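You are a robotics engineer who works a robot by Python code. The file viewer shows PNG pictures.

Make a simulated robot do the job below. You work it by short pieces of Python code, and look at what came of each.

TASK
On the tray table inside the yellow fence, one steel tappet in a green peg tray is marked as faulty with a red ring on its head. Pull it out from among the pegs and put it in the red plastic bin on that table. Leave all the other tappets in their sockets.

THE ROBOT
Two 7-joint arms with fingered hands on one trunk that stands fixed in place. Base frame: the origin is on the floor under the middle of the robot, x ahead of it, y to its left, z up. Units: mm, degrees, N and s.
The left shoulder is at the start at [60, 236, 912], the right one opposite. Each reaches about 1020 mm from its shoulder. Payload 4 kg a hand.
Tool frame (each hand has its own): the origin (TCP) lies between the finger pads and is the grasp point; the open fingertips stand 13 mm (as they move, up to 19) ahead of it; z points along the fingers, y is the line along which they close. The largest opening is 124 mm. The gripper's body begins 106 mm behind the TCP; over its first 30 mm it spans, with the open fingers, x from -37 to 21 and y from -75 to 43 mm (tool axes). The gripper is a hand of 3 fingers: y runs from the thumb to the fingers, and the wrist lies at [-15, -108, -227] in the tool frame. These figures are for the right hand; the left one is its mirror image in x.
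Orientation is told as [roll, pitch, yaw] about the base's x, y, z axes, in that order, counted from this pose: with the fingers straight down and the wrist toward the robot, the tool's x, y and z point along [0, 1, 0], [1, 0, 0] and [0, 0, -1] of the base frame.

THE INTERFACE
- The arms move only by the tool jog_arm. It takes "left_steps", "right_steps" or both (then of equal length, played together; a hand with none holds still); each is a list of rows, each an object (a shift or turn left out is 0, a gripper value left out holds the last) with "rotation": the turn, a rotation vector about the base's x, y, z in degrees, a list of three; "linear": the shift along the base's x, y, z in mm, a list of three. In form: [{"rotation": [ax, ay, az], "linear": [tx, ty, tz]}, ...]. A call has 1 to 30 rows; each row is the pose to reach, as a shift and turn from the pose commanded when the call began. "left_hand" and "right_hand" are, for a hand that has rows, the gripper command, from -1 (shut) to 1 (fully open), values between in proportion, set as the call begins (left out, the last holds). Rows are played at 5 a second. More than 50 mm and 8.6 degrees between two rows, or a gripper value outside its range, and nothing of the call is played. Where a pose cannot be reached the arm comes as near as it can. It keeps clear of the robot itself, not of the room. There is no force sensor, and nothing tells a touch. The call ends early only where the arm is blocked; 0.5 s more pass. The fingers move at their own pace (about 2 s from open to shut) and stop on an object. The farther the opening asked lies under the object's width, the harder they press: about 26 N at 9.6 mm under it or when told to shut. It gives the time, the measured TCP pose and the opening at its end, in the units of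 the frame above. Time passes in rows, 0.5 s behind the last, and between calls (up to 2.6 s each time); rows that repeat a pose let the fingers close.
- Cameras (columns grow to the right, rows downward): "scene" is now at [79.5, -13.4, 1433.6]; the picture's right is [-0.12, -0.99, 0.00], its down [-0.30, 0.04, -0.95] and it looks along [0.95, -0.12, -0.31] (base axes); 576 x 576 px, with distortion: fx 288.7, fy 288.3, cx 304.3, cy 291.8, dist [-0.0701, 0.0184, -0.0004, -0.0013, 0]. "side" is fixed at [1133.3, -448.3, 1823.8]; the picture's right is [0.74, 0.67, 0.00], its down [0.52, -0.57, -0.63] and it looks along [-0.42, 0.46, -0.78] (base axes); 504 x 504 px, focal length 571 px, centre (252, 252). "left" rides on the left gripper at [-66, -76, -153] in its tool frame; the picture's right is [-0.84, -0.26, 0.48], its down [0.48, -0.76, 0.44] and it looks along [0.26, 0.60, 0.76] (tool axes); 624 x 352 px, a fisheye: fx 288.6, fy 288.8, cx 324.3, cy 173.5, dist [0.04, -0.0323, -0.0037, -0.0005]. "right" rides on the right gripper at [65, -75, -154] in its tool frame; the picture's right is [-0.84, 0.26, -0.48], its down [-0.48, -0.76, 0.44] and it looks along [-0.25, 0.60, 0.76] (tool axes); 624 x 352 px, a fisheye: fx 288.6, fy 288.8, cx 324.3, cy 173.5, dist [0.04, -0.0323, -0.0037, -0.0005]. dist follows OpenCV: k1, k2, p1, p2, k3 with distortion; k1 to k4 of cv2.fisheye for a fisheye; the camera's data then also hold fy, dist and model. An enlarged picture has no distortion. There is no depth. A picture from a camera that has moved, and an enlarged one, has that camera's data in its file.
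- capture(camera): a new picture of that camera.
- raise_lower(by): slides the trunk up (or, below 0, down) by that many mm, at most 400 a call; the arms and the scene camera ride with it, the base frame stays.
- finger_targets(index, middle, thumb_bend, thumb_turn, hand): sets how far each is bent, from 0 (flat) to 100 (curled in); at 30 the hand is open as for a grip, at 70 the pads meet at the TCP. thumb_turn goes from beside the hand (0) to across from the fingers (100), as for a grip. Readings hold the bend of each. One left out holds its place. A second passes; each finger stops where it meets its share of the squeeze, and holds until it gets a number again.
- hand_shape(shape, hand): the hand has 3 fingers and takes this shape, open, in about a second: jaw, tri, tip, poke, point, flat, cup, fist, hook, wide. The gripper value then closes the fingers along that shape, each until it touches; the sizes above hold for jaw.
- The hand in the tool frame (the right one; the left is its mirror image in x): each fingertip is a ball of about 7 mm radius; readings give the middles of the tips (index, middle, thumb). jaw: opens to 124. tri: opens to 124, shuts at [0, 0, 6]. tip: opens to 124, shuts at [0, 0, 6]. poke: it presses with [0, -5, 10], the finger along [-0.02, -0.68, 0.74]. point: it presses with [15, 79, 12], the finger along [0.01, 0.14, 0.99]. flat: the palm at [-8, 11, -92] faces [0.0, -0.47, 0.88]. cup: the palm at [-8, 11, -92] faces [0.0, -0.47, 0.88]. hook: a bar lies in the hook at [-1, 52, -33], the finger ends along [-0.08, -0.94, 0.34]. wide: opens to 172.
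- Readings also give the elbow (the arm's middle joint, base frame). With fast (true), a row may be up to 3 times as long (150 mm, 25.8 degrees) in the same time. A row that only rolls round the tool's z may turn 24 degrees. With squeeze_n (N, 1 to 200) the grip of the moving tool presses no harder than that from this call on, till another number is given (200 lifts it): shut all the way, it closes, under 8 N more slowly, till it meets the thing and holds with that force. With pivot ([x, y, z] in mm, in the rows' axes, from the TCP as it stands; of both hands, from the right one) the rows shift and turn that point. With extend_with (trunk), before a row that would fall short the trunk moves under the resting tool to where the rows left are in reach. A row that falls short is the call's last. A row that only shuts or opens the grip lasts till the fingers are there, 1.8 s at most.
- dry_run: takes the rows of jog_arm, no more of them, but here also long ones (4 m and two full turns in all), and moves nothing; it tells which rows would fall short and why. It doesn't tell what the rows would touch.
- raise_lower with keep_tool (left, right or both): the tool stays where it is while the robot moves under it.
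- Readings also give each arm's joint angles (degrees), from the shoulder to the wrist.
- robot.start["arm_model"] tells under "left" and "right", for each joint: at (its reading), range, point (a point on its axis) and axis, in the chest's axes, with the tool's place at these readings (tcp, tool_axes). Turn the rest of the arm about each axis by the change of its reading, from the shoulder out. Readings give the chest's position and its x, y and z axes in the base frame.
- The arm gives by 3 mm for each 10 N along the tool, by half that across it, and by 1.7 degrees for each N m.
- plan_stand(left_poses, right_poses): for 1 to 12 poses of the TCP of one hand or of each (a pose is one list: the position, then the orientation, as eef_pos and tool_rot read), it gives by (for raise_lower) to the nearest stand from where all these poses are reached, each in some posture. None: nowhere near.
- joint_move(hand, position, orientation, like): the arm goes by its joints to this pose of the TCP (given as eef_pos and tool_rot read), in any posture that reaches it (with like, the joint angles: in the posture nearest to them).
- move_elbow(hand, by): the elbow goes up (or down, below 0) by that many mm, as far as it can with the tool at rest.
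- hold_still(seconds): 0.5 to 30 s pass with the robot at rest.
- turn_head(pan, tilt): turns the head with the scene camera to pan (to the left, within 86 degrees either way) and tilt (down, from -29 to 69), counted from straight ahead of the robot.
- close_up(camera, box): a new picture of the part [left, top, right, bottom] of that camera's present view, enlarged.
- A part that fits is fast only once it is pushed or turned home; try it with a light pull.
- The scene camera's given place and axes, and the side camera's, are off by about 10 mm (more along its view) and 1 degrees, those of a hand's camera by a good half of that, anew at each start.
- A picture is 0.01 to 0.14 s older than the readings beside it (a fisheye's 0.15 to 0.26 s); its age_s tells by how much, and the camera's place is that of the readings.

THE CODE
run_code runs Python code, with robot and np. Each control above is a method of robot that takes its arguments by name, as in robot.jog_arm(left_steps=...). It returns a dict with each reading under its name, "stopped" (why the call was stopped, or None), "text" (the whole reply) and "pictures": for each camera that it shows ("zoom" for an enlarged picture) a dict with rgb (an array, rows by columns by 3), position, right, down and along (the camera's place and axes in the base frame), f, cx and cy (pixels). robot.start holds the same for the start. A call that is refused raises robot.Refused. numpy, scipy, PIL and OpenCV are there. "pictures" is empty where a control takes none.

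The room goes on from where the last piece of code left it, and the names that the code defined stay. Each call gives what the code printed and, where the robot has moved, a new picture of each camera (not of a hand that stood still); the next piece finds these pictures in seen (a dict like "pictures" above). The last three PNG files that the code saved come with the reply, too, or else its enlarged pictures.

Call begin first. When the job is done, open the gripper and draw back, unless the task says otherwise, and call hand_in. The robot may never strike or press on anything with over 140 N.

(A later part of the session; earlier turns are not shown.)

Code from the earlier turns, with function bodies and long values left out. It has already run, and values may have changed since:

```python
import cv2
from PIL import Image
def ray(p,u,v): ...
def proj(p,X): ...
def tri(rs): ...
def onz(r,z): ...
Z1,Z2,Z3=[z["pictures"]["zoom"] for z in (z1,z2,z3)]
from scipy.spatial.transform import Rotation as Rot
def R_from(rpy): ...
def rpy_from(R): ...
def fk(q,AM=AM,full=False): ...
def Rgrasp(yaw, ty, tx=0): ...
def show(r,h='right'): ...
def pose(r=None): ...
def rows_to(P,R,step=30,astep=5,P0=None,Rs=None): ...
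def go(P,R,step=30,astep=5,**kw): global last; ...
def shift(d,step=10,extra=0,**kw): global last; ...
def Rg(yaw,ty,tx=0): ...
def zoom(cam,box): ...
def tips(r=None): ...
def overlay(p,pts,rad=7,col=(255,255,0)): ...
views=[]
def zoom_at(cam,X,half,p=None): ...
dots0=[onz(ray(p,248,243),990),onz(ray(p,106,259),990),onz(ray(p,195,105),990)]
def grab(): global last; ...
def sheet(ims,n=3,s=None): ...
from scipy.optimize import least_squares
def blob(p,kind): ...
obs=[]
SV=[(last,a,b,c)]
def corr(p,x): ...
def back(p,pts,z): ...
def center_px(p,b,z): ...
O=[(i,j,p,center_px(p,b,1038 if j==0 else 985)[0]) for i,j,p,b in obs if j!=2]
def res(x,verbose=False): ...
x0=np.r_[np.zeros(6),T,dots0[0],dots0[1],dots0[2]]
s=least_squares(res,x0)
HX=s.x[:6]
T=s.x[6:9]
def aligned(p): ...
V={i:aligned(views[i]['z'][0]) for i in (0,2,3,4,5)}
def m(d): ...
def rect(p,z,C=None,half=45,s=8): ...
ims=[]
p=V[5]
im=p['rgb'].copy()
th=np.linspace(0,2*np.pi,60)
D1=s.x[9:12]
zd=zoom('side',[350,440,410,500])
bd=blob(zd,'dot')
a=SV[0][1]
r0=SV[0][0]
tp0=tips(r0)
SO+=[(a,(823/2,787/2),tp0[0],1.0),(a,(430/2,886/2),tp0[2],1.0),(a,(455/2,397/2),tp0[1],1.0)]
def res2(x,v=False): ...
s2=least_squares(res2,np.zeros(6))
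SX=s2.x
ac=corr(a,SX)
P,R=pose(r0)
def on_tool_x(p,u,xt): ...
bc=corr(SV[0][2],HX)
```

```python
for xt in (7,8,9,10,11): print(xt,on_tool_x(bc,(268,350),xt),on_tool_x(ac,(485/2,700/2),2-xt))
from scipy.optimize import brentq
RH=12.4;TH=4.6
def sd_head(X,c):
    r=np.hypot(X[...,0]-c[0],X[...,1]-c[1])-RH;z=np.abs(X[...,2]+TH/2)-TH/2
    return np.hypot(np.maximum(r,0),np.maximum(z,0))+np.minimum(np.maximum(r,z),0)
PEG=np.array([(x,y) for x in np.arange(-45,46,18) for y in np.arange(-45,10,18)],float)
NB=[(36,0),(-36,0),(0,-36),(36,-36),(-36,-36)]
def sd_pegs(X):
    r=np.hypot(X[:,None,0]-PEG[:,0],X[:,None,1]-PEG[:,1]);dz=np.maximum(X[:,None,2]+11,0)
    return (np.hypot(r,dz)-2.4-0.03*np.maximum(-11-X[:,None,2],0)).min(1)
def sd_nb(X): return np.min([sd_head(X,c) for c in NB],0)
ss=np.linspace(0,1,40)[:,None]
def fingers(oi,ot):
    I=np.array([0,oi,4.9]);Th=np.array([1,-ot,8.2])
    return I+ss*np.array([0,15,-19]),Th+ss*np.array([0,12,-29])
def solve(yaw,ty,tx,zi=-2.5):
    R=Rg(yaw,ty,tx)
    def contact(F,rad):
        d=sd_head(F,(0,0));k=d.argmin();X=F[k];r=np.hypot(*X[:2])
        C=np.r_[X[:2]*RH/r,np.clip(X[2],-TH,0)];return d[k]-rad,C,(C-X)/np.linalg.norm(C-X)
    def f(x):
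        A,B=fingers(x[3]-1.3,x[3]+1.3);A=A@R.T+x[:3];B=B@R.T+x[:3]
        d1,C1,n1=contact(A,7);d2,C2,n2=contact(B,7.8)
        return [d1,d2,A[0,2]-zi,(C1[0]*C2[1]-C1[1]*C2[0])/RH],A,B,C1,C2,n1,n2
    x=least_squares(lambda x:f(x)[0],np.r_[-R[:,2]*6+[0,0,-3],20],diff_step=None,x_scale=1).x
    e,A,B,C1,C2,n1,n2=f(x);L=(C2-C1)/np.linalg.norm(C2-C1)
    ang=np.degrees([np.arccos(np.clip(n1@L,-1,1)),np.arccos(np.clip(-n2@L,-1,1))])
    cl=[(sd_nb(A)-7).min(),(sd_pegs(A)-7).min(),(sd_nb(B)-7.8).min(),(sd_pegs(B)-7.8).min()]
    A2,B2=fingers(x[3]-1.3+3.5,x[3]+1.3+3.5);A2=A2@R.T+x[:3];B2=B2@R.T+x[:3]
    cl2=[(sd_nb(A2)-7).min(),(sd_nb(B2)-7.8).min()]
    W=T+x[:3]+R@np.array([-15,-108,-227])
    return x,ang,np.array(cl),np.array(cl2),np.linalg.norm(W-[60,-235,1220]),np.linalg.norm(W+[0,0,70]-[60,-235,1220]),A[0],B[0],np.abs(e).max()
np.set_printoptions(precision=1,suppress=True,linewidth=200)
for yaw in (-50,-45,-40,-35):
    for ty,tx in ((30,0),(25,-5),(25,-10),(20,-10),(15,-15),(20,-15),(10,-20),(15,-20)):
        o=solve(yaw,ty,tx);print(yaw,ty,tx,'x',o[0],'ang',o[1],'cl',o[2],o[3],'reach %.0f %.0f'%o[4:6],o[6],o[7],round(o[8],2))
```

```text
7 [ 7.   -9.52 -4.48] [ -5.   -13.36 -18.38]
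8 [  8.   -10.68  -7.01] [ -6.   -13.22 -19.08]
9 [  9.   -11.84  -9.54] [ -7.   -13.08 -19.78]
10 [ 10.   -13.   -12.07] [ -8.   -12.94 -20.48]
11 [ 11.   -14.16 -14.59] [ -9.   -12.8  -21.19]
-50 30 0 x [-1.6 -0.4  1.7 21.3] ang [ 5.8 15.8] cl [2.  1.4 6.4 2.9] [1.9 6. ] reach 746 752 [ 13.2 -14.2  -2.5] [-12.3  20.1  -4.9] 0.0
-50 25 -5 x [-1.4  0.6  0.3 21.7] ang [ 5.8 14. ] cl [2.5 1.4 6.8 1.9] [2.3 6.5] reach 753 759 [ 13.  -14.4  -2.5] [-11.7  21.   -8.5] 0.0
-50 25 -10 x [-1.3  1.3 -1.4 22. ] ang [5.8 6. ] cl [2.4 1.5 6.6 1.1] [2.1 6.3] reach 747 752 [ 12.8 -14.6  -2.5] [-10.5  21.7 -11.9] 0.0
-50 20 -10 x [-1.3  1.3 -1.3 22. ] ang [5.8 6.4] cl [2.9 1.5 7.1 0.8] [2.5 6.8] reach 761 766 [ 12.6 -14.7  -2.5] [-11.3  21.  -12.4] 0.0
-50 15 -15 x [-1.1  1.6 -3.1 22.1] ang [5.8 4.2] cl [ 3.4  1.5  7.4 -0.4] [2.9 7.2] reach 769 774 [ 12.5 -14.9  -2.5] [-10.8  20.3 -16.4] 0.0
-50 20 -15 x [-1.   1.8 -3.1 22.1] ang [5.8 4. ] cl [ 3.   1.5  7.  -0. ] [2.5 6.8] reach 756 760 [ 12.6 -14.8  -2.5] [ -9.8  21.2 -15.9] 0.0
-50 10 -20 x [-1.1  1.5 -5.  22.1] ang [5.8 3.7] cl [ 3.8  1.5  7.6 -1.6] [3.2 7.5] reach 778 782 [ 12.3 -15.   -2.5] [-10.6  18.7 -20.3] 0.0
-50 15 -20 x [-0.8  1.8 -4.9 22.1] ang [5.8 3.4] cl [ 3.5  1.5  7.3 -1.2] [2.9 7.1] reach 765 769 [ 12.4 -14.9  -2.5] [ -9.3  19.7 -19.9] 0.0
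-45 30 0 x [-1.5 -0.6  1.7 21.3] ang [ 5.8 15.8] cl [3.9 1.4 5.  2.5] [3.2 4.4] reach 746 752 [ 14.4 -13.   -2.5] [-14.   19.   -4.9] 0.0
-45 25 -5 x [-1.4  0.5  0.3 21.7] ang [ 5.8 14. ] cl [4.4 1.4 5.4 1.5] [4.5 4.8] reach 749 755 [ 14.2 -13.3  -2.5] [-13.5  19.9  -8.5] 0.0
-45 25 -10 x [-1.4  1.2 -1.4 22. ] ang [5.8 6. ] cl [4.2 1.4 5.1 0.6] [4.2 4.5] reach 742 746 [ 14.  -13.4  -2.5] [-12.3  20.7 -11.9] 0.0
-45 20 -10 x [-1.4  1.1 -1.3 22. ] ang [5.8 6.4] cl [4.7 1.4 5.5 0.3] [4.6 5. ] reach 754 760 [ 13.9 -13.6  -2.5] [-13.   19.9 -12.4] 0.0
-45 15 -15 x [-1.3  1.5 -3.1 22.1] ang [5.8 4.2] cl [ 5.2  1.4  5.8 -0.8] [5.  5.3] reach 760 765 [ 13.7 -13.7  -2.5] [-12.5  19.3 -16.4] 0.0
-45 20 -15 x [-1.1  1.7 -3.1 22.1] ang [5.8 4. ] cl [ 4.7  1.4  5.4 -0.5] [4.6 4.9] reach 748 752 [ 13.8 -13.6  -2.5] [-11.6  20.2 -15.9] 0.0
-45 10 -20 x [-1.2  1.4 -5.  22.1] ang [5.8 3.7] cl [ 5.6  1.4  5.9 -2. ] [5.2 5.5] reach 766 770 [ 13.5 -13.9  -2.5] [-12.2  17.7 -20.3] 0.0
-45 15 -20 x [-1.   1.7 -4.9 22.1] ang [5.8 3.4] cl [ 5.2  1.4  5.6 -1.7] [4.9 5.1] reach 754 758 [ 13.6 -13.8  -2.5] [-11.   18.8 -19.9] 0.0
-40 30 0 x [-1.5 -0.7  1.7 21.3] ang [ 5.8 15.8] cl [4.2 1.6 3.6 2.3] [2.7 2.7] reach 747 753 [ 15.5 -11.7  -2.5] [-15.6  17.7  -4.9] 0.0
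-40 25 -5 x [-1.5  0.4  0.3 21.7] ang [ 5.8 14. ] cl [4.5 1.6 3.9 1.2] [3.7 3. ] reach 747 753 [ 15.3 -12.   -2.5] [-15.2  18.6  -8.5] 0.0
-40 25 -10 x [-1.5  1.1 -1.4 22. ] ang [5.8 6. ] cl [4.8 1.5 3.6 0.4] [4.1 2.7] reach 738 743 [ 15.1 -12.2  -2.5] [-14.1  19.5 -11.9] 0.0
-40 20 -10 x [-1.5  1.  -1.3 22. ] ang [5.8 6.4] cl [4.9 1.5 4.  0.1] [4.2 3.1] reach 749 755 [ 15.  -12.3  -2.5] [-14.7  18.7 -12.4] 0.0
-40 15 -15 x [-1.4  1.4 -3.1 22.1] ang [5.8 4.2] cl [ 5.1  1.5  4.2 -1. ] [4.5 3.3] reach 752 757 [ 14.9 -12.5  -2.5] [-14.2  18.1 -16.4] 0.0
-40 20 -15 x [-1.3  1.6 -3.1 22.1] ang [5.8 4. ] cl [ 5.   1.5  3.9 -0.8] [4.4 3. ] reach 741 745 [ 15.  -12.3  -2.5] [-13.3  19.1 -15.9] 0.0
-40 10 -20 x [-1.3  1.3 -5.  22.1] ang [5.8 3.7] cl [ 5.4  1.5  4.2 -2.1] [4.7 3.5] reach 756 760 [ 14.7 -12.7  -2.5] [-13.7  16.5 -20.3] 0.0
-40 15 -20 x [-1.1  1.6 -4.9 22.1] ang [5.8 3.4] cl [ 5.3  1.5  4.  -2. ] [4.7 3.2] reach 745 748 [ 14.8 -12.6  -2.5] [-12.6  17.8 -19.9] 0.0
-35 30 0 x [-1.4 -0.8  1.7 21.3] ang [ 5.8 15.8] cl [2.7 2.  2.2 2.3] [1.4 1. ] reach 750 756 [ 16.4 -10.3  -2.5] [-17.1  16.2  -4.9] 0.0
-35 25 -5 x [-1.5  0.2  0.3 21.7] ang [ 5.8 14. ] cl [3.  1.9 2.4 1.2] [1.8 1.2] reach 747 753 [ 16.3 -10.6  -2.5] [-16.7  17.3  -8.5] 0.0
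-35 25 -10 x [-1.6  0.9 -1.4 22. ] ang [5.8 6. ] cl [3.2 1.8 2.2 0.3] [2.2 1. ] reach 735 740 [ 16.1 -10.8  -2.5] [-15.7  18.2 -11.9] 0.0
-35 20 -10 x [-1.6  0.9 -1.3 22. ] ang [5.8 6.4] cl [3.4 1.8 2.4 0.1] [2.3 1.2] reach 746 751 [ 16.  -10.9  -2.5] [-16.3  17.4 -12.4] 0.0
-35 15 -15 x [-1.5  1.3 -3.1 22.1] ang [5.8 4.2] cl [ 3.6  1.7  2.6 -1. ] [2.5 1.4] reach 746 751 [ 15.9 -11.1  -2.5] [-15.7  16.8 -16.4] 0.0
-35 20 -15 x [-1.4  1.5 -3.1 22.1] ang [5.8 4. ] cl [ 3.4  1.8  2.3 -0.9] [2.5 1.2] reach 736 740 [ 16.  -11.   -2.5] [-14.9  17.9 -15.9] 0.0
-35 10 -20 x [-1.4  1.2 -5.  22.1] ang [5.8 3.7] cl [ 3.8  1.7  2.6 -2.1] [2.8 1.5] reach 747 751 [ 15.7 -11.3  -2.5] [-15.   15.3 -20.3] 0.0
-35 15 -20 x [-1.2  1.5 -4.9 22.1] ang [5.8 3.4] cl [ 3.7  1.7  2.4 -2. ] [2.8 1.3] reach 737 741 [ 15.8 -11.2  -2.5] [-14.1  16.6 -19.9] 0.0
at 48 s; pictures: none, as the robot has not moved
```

```python
G=(-45,27,-5);RG=Rg(*G);o=solve(*G);print(o)
PG=T+o[0][:3];print('grasp TCP',PG)
last=robot.raise_lower(by=20);show(last)
go([940,-215,1150],Rg(15,-10,-25));go([935,-200,1145],Rg(-20,15,-15))
print(robot.dry_run(right_steps=rows_to(PG+[0,0,70],RG))['text'])
go(PG+[0,0,70],RG)
go(PG+[0,0,40],RG,step=10)
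last=robot.hold_still(seconds=1);show(last);print(last['right_fingertips'],tips()-T)
def look():
    P,R=pose()
    h=corr(zoom_at('right',(T+P)/2,55),HX);sd=corr(zoom_at('side',(T+P)/2,42),SX)
    return h,sd
def ring_pos(p):
    b=blob(p,'ring')
    if b is None: return None
    z=brentq(lambda z:center_px(p,b,z)[1]-11.0,1000,1120)
    return onz(ray(p,*center_px(p,b,z)[0]),z)
def circ(im,p,C,r,col):
    th=np.linspace(0,2*np.pi,48,endpoint=False)
    for a in proj(p,C+np.c_[r*np.cos(th),r*np.sin(th),0*th]): cv2.circle(im,(int(round(a[0])),int(round(a[1]))),0,col,-1)
def report():
    h,sd=look();print('ring by hand cam',ring_pos(h),'T',T)
    for n,p in (('a',h),('b',sd)):
        im=overlay(p,tips()[[0,2]]);circ(im,p,T,12.4,(0,255,255))
        Image.fromarray(im).resize((936,936),Image.LANCZOS).save(n+'.png')
    return h,sd
h,sd=report()
```

```text
(array([-1.5,  0.5,  0.3, 21.7]), array([ 5.8, 13.7]), array([4.2, 1.4, 5.2, 1.6]), array([4.3, 4.6]), np.float64(744.1769177096461), np.float64(749.9473017507925), array([ 14.2, -13.2,  -2.5]), array([-13.3,  20.1,  -8.3]), np.float64(7.904787935331115e-13))
grasp TCP [ 969.8 -179.1 1060.3]
None t 48.9 [930.3, -230.3, 1160.0] [-30.2, -8.9, 50.1] w 31.9 q [17.2, 57.6, 42.6, 56.1, -56.0, 30.2, -36.6] elb [401.9, -375.3, 1359.7] chest [2.2, -1.3, 1210.7]
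None t 51.1 [938.7, -215.1, 1151.4] [-11.0, -24.7, 19.5] w 32.0 q [2.5, 51.0, 8.1, 63.8, -58.7, 7.5, 20.8] elb [390.8, -316.5, 1415.2] chest [2.2, -1.1, 1210.7]
None t 53.5 [936.4, -198.7, 1144.7] [15.3, -14.4, -23.8] w 32.0 q [-12.2, 54.4, -13.5, 58.5, -47.7, 21.3, 64.5] elb [400.7, -243.7, 1422.8] chest [2.9, -0.1, 1211.6]
every row is in reach
right fingertips at the last pose, as now bent (base frame): [[987.0, -195.0, 1128.0], [938.0, -196.0, 1177.0], [957.0, -158.0, 1122.0]]
None t 55.2 [969.6, -179.0, 1131.1] [27.1, -4.3, -47.3] w 32.0 q [-12.9, 65.1, -15.9, 40.4, -38.4, 36.5, 82.2] elb [430.5, -214.4, 1362.2] chest [3.0, -0.0, 1211.6]
None t 56.5 [969.2, -181.1, 1099.7] [27.1, -4.3, -47.3] w 32.0 q [-12.9, 66.5, -17.7, 42.7, -39.0, 33.1, 84.9] elb [433.2, -207.7, 1353.6] chest [3.0, -0.0, 1211.6]
None t 57.5 [969.0, -179.1, 1099.4] [27.1, -4.3, -47.3] w 32.0 q [-12.9, 66.6, -17.6, 42.4, -39.0, 33.2, 84.8] elb [436.6, -210.8, 1353.3] chest [3.0, 0.1, 1211.6]
[[0.4, 22.2, 4.7], [-9.5, -6.6, -58.0], [1.1, -25.6, 8.3]] [[ 14.8 -14.2  37. ]
 [-34.7 -15.7  86. ]
 [-15.7  22.2  30.6]]
Traceback (most recent call last):
  File "code17", line 28, in <module>
    h,sd=report()
         ~~~~~~^^
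  File "code17", line 23, in report
    h,sd=look();print('ring by hand cam',ring_pos(h),'T',T)
                                         ~~~~~~~~^^^
  File "code17", line 17, in ring_pos
    z=brentq(lambda z:center_px(p,b,z)[1]-11.0,1000,1120)
ValueError: f(a) and f(b) must have different signs
at 57 s; pictures: scene, right, left, side, 149_zoom.png, 151_zoom.png
```

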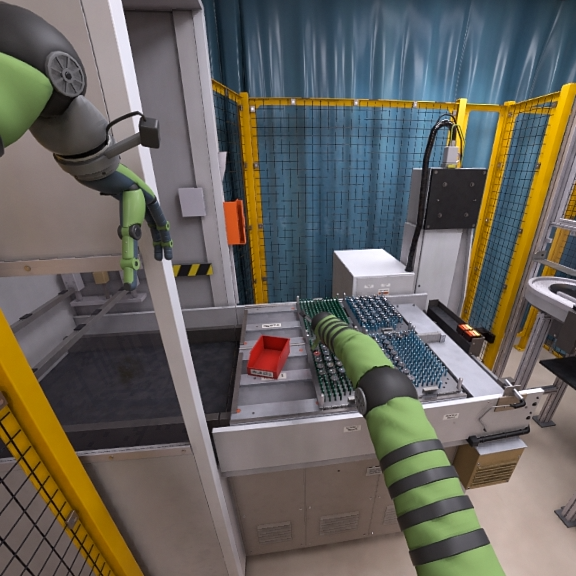

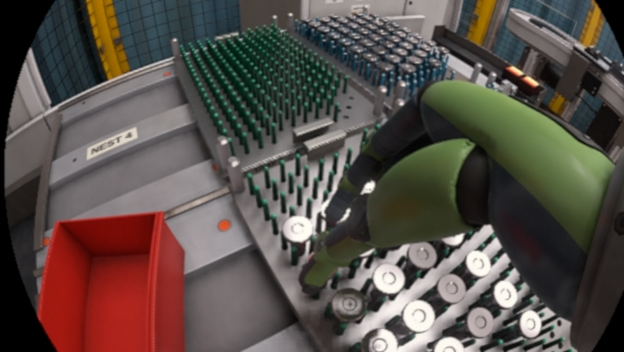

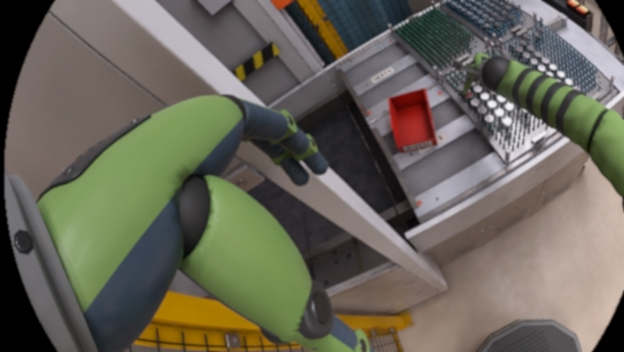

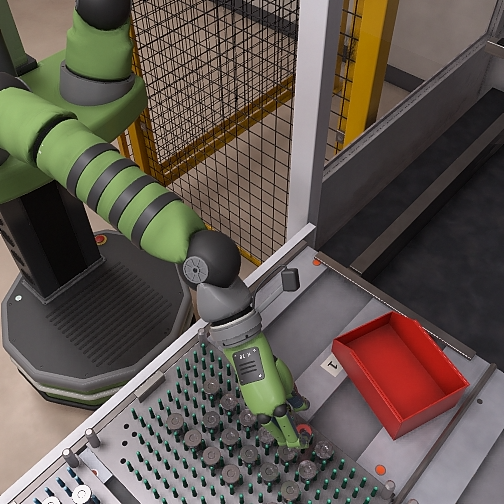

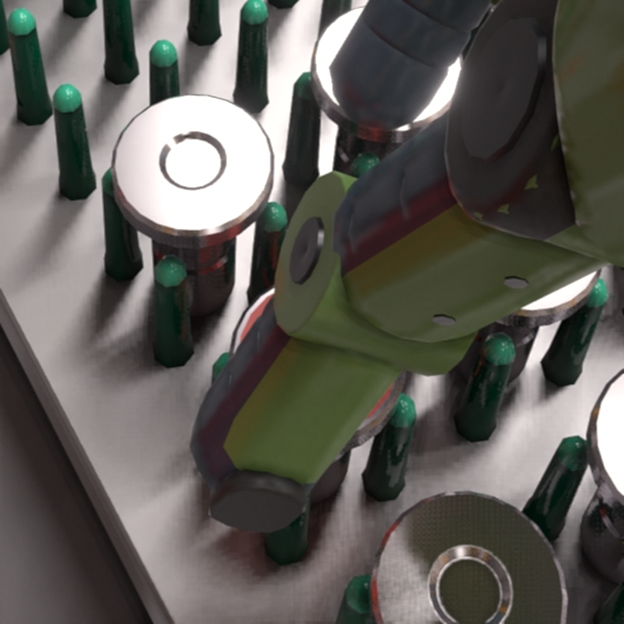

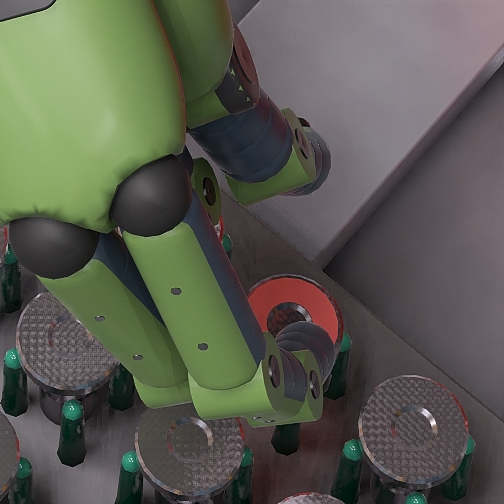

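```python
def report():
    h,sd=look()
    for n,p in (('a',h),('b',sd)):
        im=cv2.resize(p['rgb'],None,fx=2,fy=2,interpolation=cv2.INTER_CUBIC)
        q=dict(p);q.update(rgb=im,f=2*p['f'],cx=2*p['cx']+0.5,cy=2*p['cy']+0.5)
        im=overlay(q,tips()[[0,2]])
        for g in [(0,0)]+NB:
            for r_,dz in ((12.4,-0.6),(5,0)):
                th=np.linspace(0,2*np.pi,40,endpoint=False)
                for a in proj(q,T+np.r_[g,dz]+np.c_[r_*np.cos(th),r_*np.sin(th),0*th]): cv2.circle(im,(int(round(a[0])),int(round(a[1]))),1,(0,160,255),-1)
        Image.fromarray(im).save(n+'.png')
    return h,sd
h,sd=report()
```

```text
at 57 s; pictures: a.png, b.png
```

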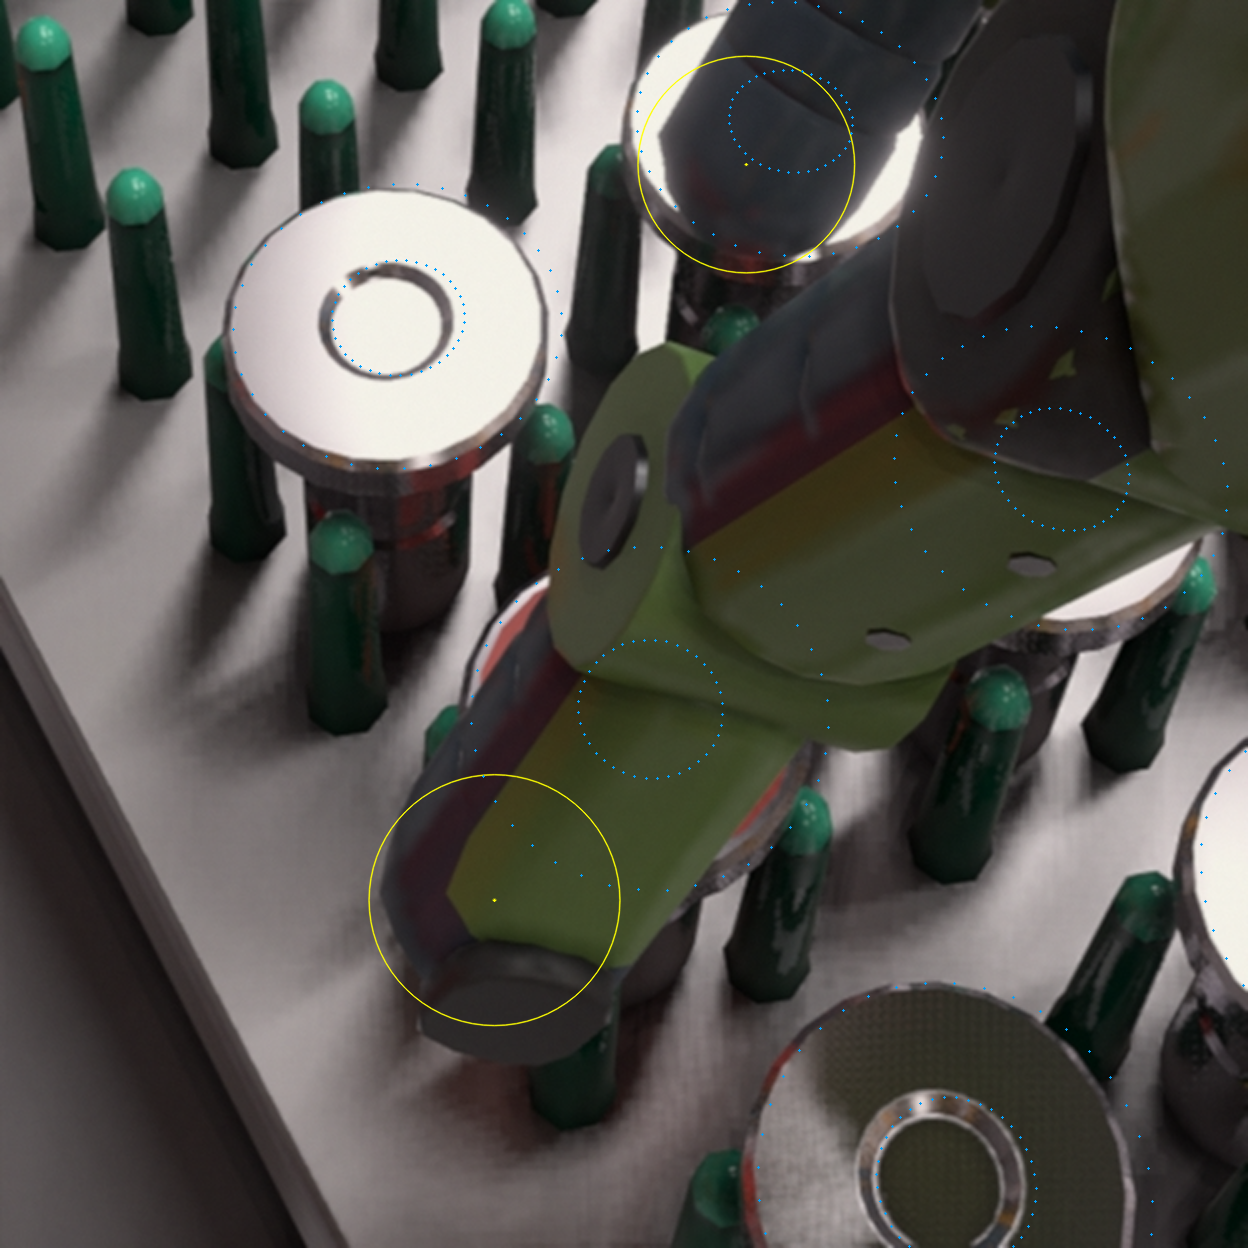

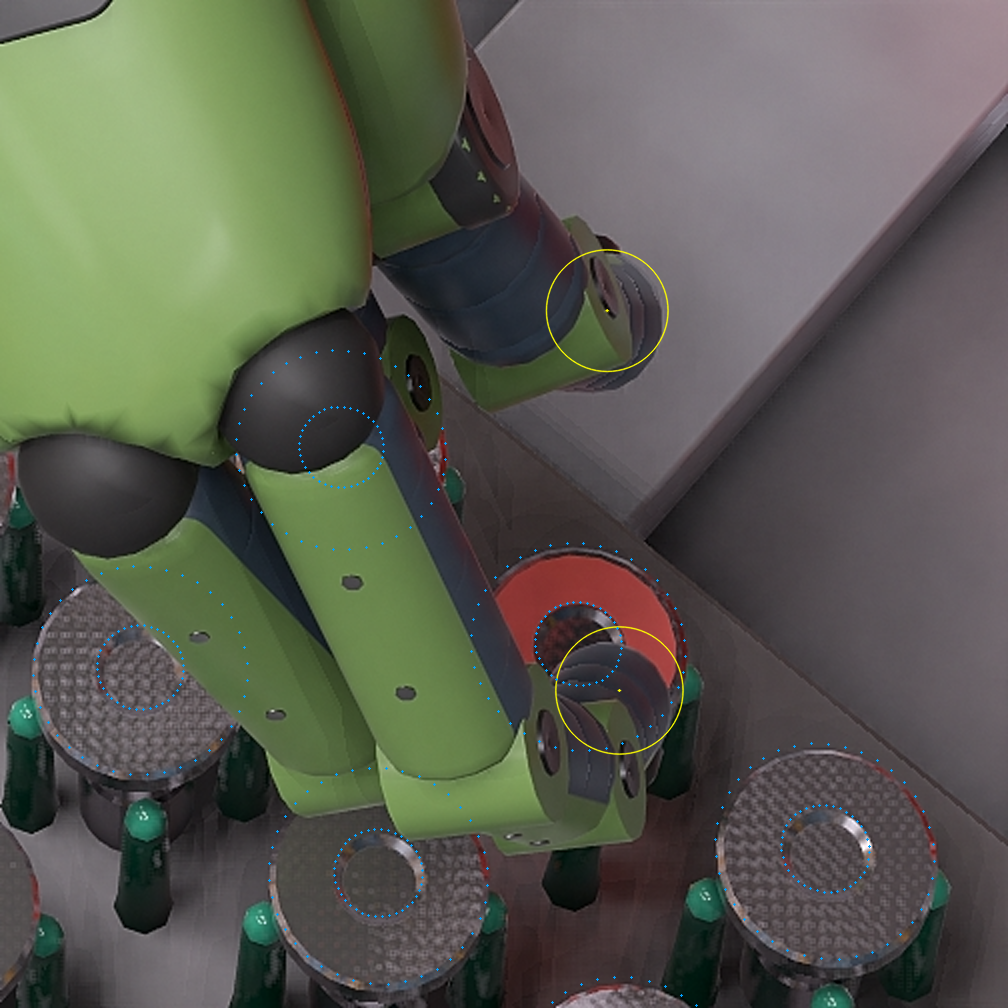

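```python
shift([1.0,1.5,-19],step=5,extra=4,right_hand=-0.44)
last=robot.hold_still(seconds=1);show(last);print(last['right_fingertips'],tips()-T)
h,sd=report()
P,R=pose();print(R.T@(h['position']-P), R.T@np.array([h['right'],h['down'],h['along']]).T*100)
P,R=pose(r0);print(R.T@(bc['position']-P), R.T@np.array([bc['right'],bc['down'],bc['along']]).T*100)
```

```text
None t 59.1 [970.0, -178.2, 1082.5] [27.1, -4.3, -47.3] w 34.8 q [-12.9, 67.9, -18.5, 42.8, -39.2, 31.7, 86.2] elb [438.5, -206.0, 1344.6] chest [3.0, 0.1, 1211.6]
None t 60.1 [970.0, -178.2, 1082.6] [27.1, -4.3, -47.3] w 34.8 q [-12.9, 67.9, -18.5, 42.8, -39.2, 31.7, 86.2] elb [438.5, -206.0, 1344.6] chest [3.0, 0.1, 1211.6]
[[0.5, 23.7, 6.0], [-8.9, -7.5, -58.1], [0.6, -25.9, 7.9]] [[ 17.4 -14.   19.2]
 [-34.  -13.8  69.5]
 [-15.4  22.9  13.9]]
[  62.6  -73.4 -149.6] [[-84.3 -48.  -24.1]
 [ 26.  -75.7  60. ]
 [-47.   44.3  76.3]]
[  65.1  -76.9 -151.3] [[-84.3 -48.1 -24.1]
 [ 25.9 -75.6  60.1]
 [-47.2  44.4  76.2]]
at 60 s; pictures: scene, right, side, a.png, b.png
```

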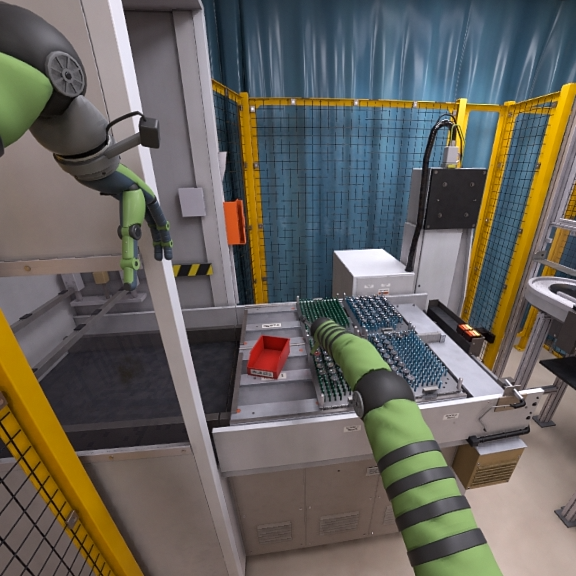

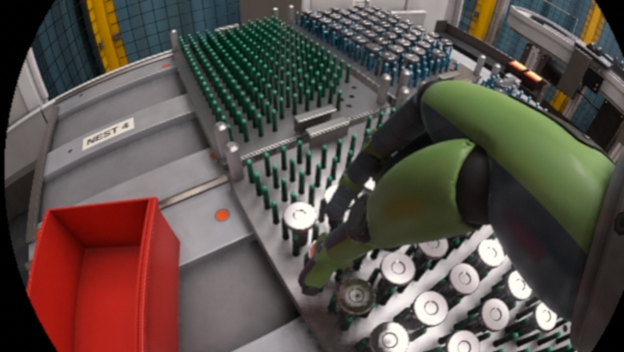

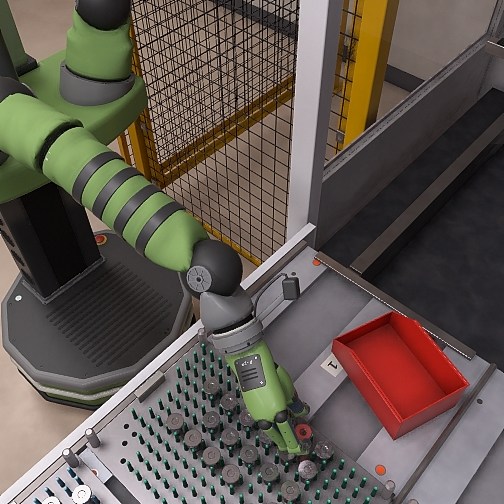

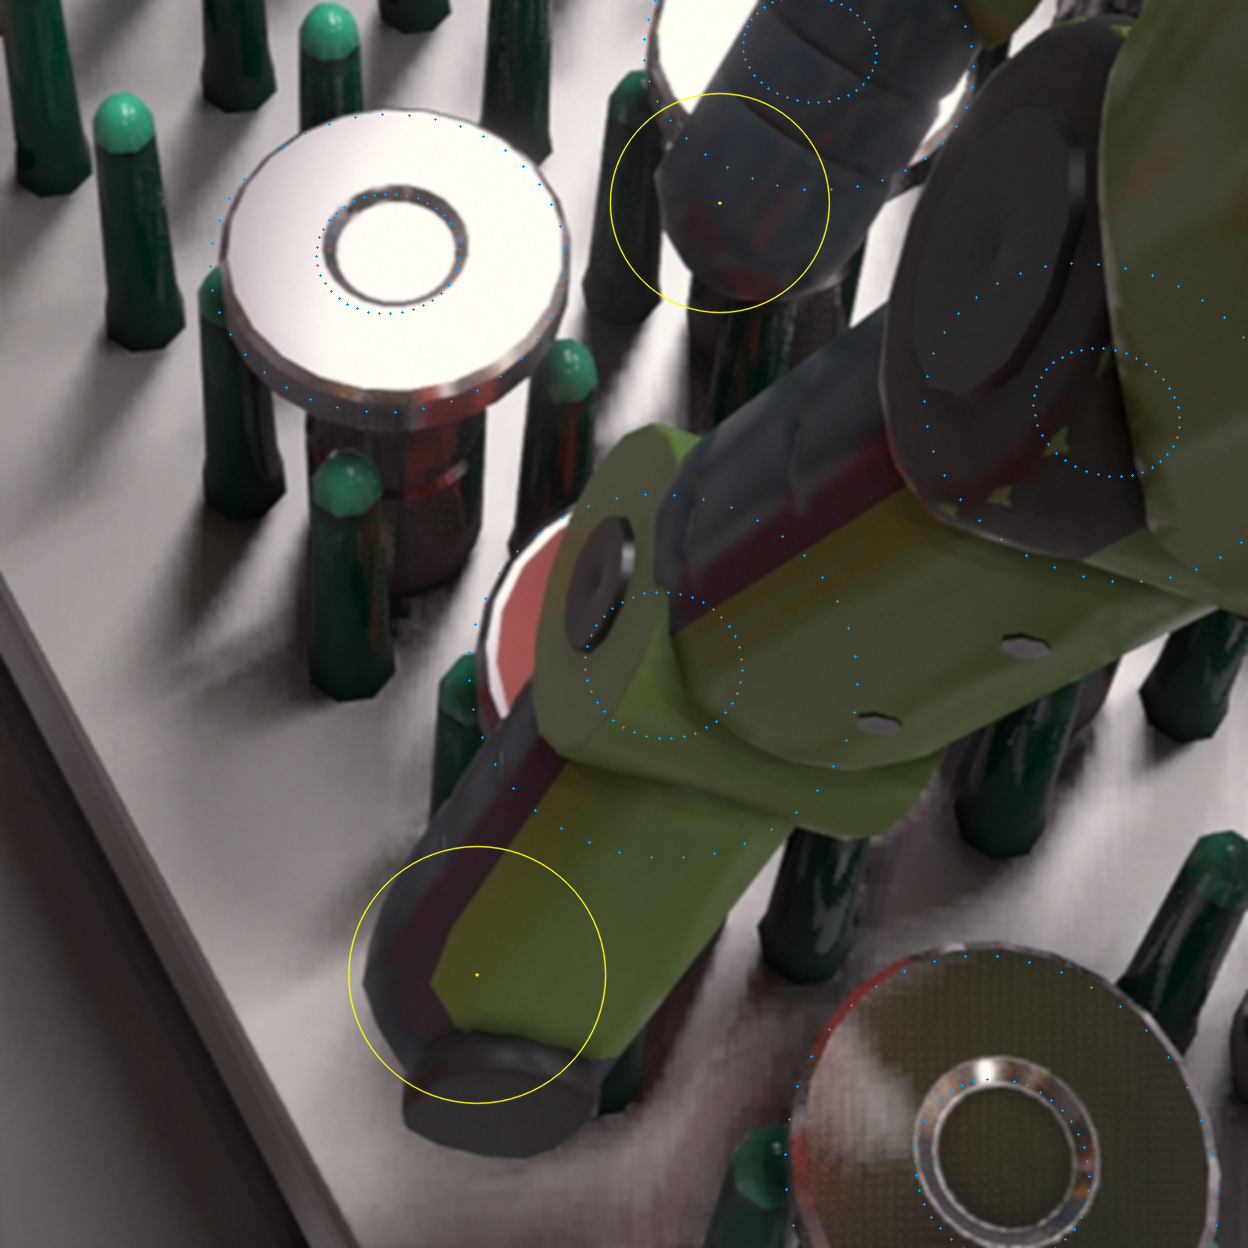

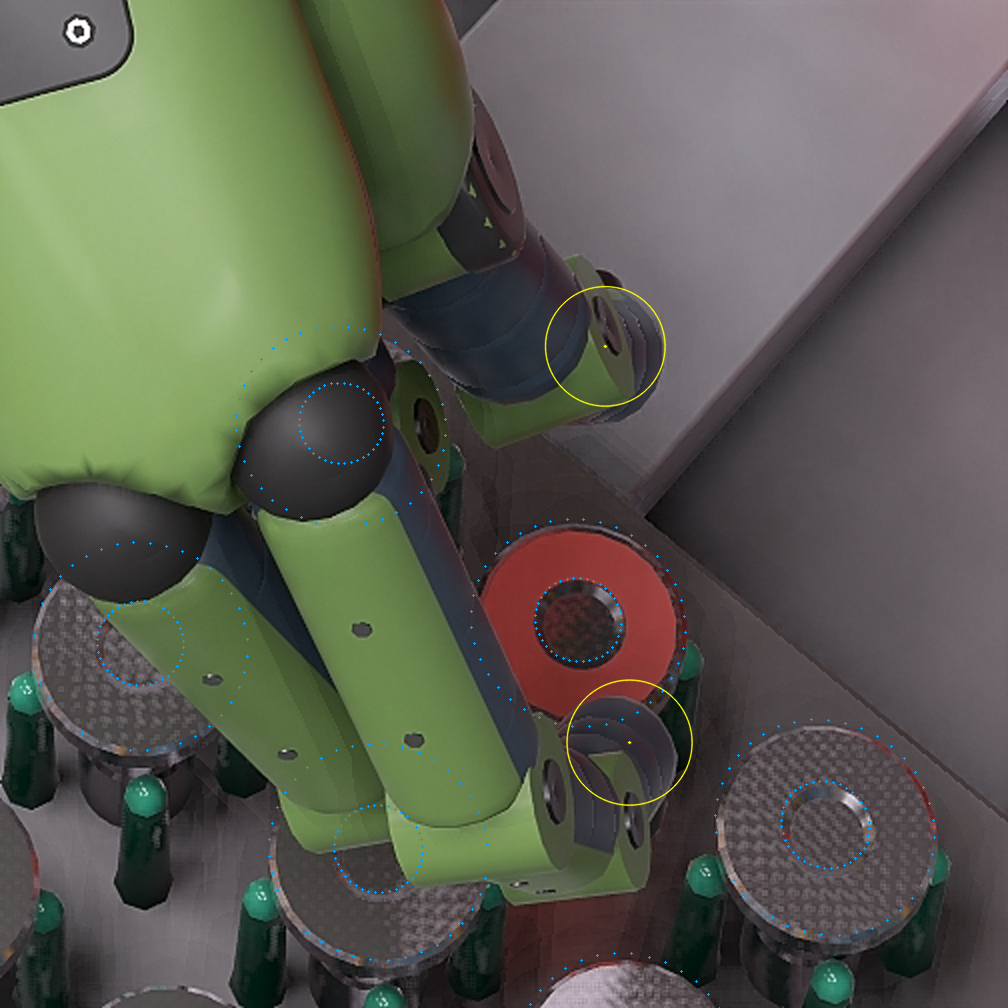

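```python
def u2(u): return ((u[0]-0.5)/2,(u[1]-0.5)/2)
def refit(p,feats,sig=(2,2,2)):
    def f(t):
        q=dict(p);q['position']=p['position']+t;out=[]
        for u,X in feats:
            o,d=ray(q,*u2(u));out+=list(np.cross(T+X-o,d)/0.2)
        return np.r_[out,t/np.array(sig)]
    r_=least_squares(f,np.zeros(3));q=dict(p);q['position']=p['position']+r_.x;print('shift',r_.x,'res',np.abs(r_.fun[:-3]).max()*0.2);return q
h2=refit(h,[((395,245),np.array([36,0,-0.2])),((1007,1152),np.array([-36,0,-0.2]))])
s3=refit(sd,[((579,622),np.array([0,0,0])),((827,827),np.array([36,0,-0.2]))],(1,1,1))
for n,a_,b_ in (('index',(768,190),(616,757)),('thumb',(497,975),(597,360)),('IP disc',(600,583),(607,324)),('nail',(503,1100),(608,290))):
    X,e=tri([ray(h2,*u2(a_)),ray(s3,*u2(b_))]);print(n,X-T,e)
print(ray(h2,*u2((768,190)))[1],ray(s3,*u2((616,757)))[1])
for v in views:
    P,R=pose(v['r']);print(R.T@(v['full']['position']-P))
P,R=pose();print(R.T@(seen['right']['position']-P))
```

```text
shift [-0.6  0.9  0.3] res 0.029385070740076458
shift [-0.3  0.1  0. ] res 0.06139146272877838
index [ 16.7 -16.4  18.9] [0.4, 0.4]
thumb [-15.8  22.1  11.3] [0.2, 0.2]
IP disc [-10.7  14.3  41.1] [0.3, 0.3]
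nail [-21.   27.2  14.3] [1.9, 1.9]
[ 0.4 -0.4 -0.8] [-0.2  0.3 -0.9]
[  63.   -75.2 -154.9]
[  65.5  -73.7 -154.2]
[  64.7  -74.4 -154.4]
[  66.1  -76.9 -152.5]
[  63.2  -75.1 -154.2]
[  66.4  -76.8 -154. ]
[  64.   -73.2 -152.2]
at 60 s; pictures: none, as the robot has not moved
```

```python
shift([0,0.6,-13],step=3,extra=2)
last=robot.hold_still(seconds=1);show(last);print(last['right_fingertips'],tips()-T)
h,sd=report()
```

```text
None t 61.9 [970.5, -176.5, 1068.4] [27.1, -4.3, -47.3] w 34.8 q [-12.9, 68.8, -19.2, 43.1, -39.4, 30.6, 87.2] elb [436.1, -201.5, 1339.8] chest [3.0, 0.1, 1211.6]
None t 62.9 [970.4, -176.4, 1068.4] [27.1, -4.3, -47.3] w 34.8 q [-12.9, 68.8, -19.2, 43.1, -39.4, 30.6, 87.3] elb [436.1, -201.5, 1339.8] chest [3.0, 0.1, 1211.6]
[[0.5, 23.7, 6.0], [-8.9, -7.5, -58.1], [0.6, -25.9, 7.9]] [[ 17.8 -12.2   5. ]
 [-33.6 -12.   55.3]
 [-15.   24.7  -0.3]]
at 63 s; pictures: scene, right, side, a.png, b.png
```

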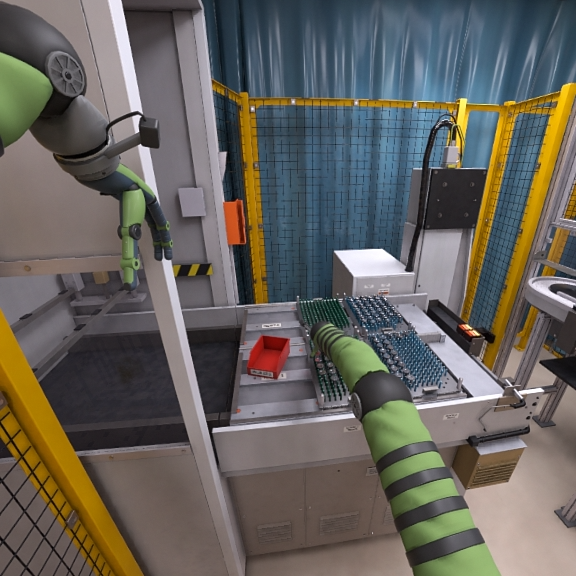

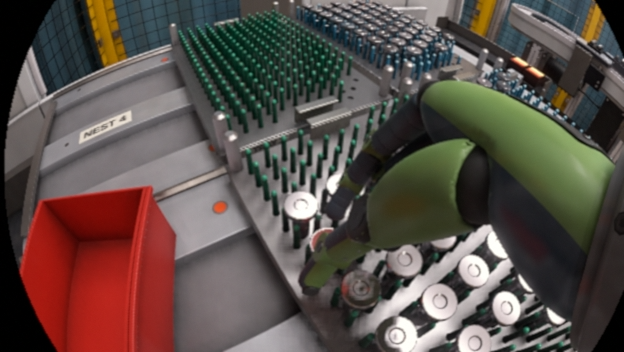

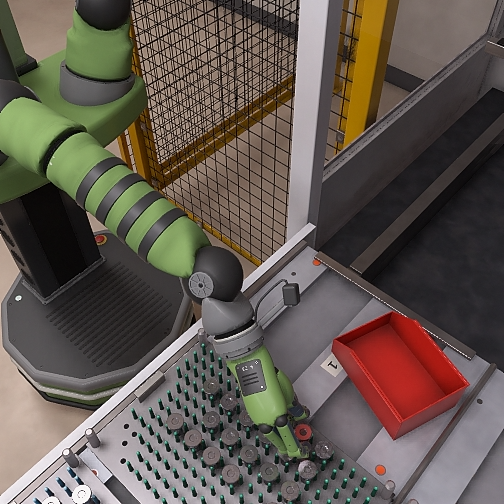

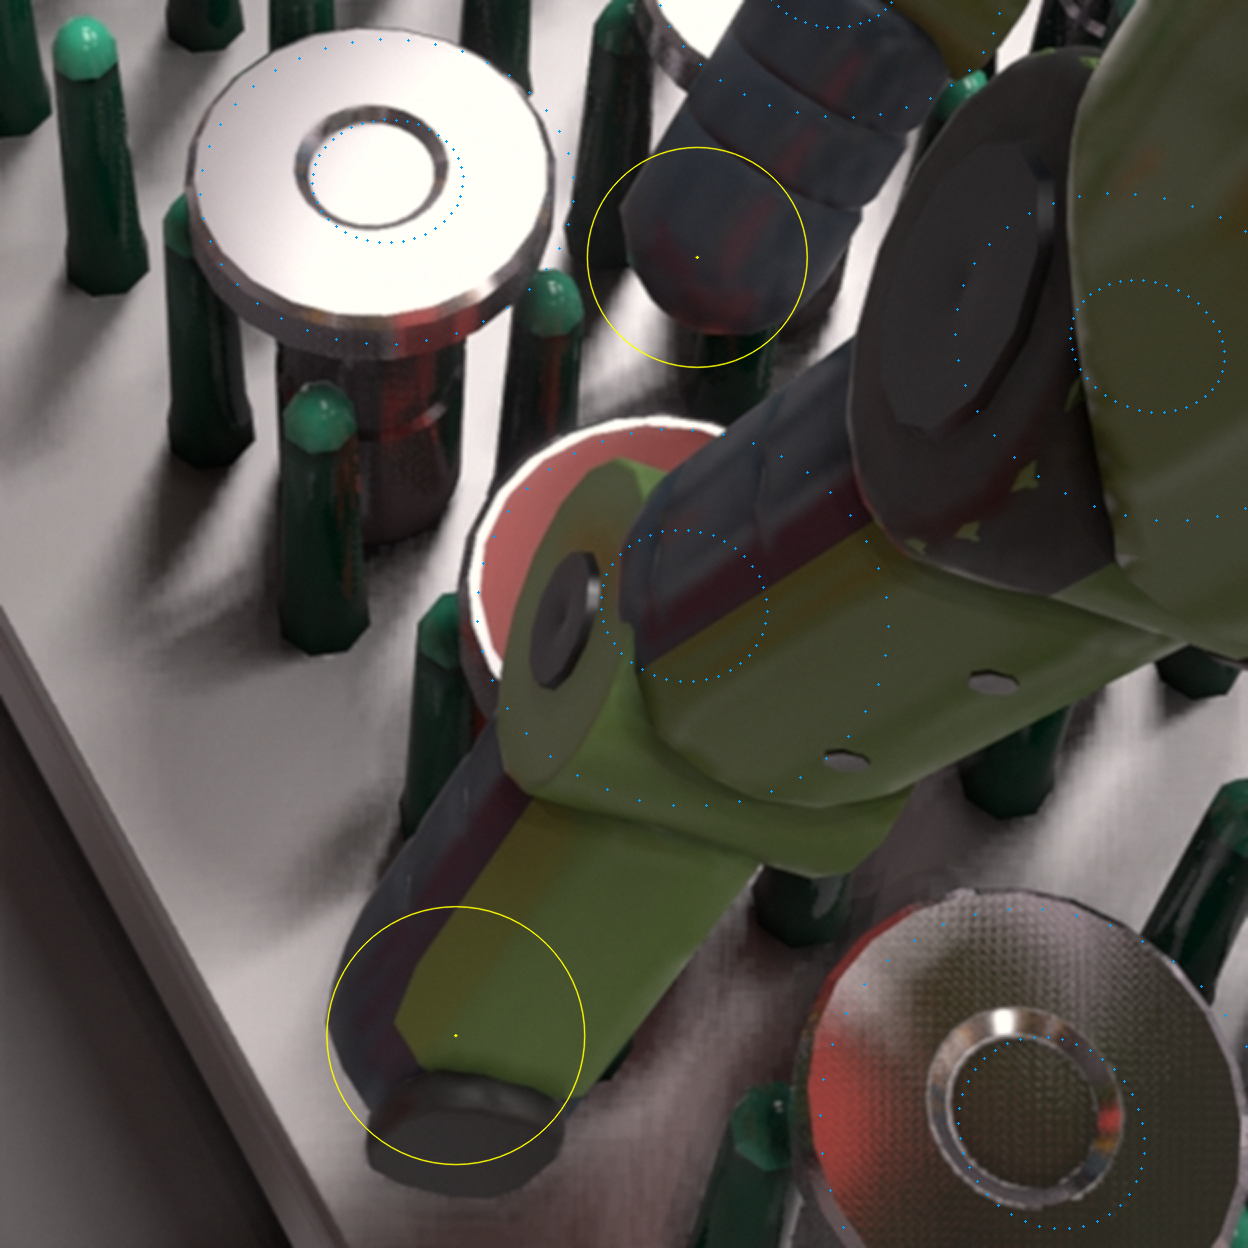

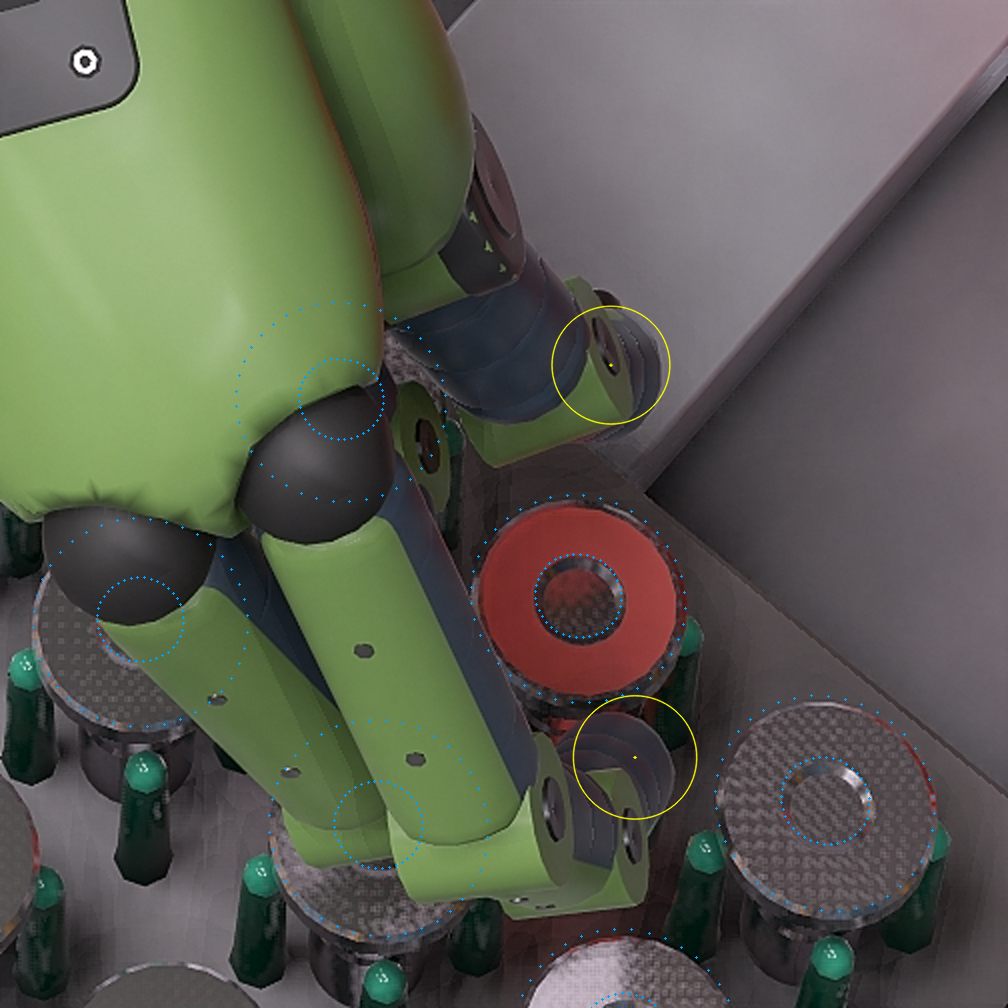

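```python
h2=refit(h,[((372,166),np.array([36,0,-0.2])),((1025,1106),np.array([-36,0,-0.2]))])
s3=refit(sd,[((579,598),np.array([0,0,0])),((827,803),np.array([36,0,-0.2]))],(1,1,1))
for n,a_,b_ in (('index',(733,224),(613,772)),('thumb',(462,1012),(594,380)),('IP disc',(565,620),(606,343))):
    X,e=tri([ray(h2,*u2(a_)),ray(s3,*u2(b_))]);print(n,X-T,e)
```

```text
shift [-1.8 -0.2  0.3] res 0.03571692081187905
shift [-0.3  0.1  0. ] res 0.06139146272877838
index [ 16.8 -15.5   5.8] [0.2, 0.2]
thumb [-15.6  22.9  -1.9] [0.4, 0.4]
IP disc [-10.6  15.3  28.2] [0.2, 0.2]
at 63 s; pictures: none, as the robot has not moved
```

```python
shift([0,-0.2,-8],step=2,extra=2)
last=robot.hold_still(seconds=1);show(last);print(last['right_fingertips'],tips()-T)
h,sd=report()
```

```text
None t 64.3 [970.8, -178.5, 1060.9] [27.1, -4.3, -47.3] w 34.8 q [-12.9, 69.2, -19.7, 43.5, -39.5, 29.9, 87.9] elb [438.2, -202.6, 1338.4] chest [3.0, 0.1, 1211.6]
None t 65.3 [970.8, -178.6, 1061.0] [27.1, -4.3, -47.3] w 34.8 q [-12.9, 69.2, -19.7, 43.5, -39.5, 29.9, 87.9] elb [438.2, -202.6, 1338.4] chest [3.0, 0.1, 1211.6]
[[0.5, 23.7, 6.0], [-8.9, -7.5, -58.1], [0.6, -25.9, 7.9]] [[ 18.2 -14.4  -2.4]
 [-33.2 -14.2  47.9]
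 [-14.6  22.5  -7.7]]
at 65 s; pictures: scene, right, side, a.png, b.png
```

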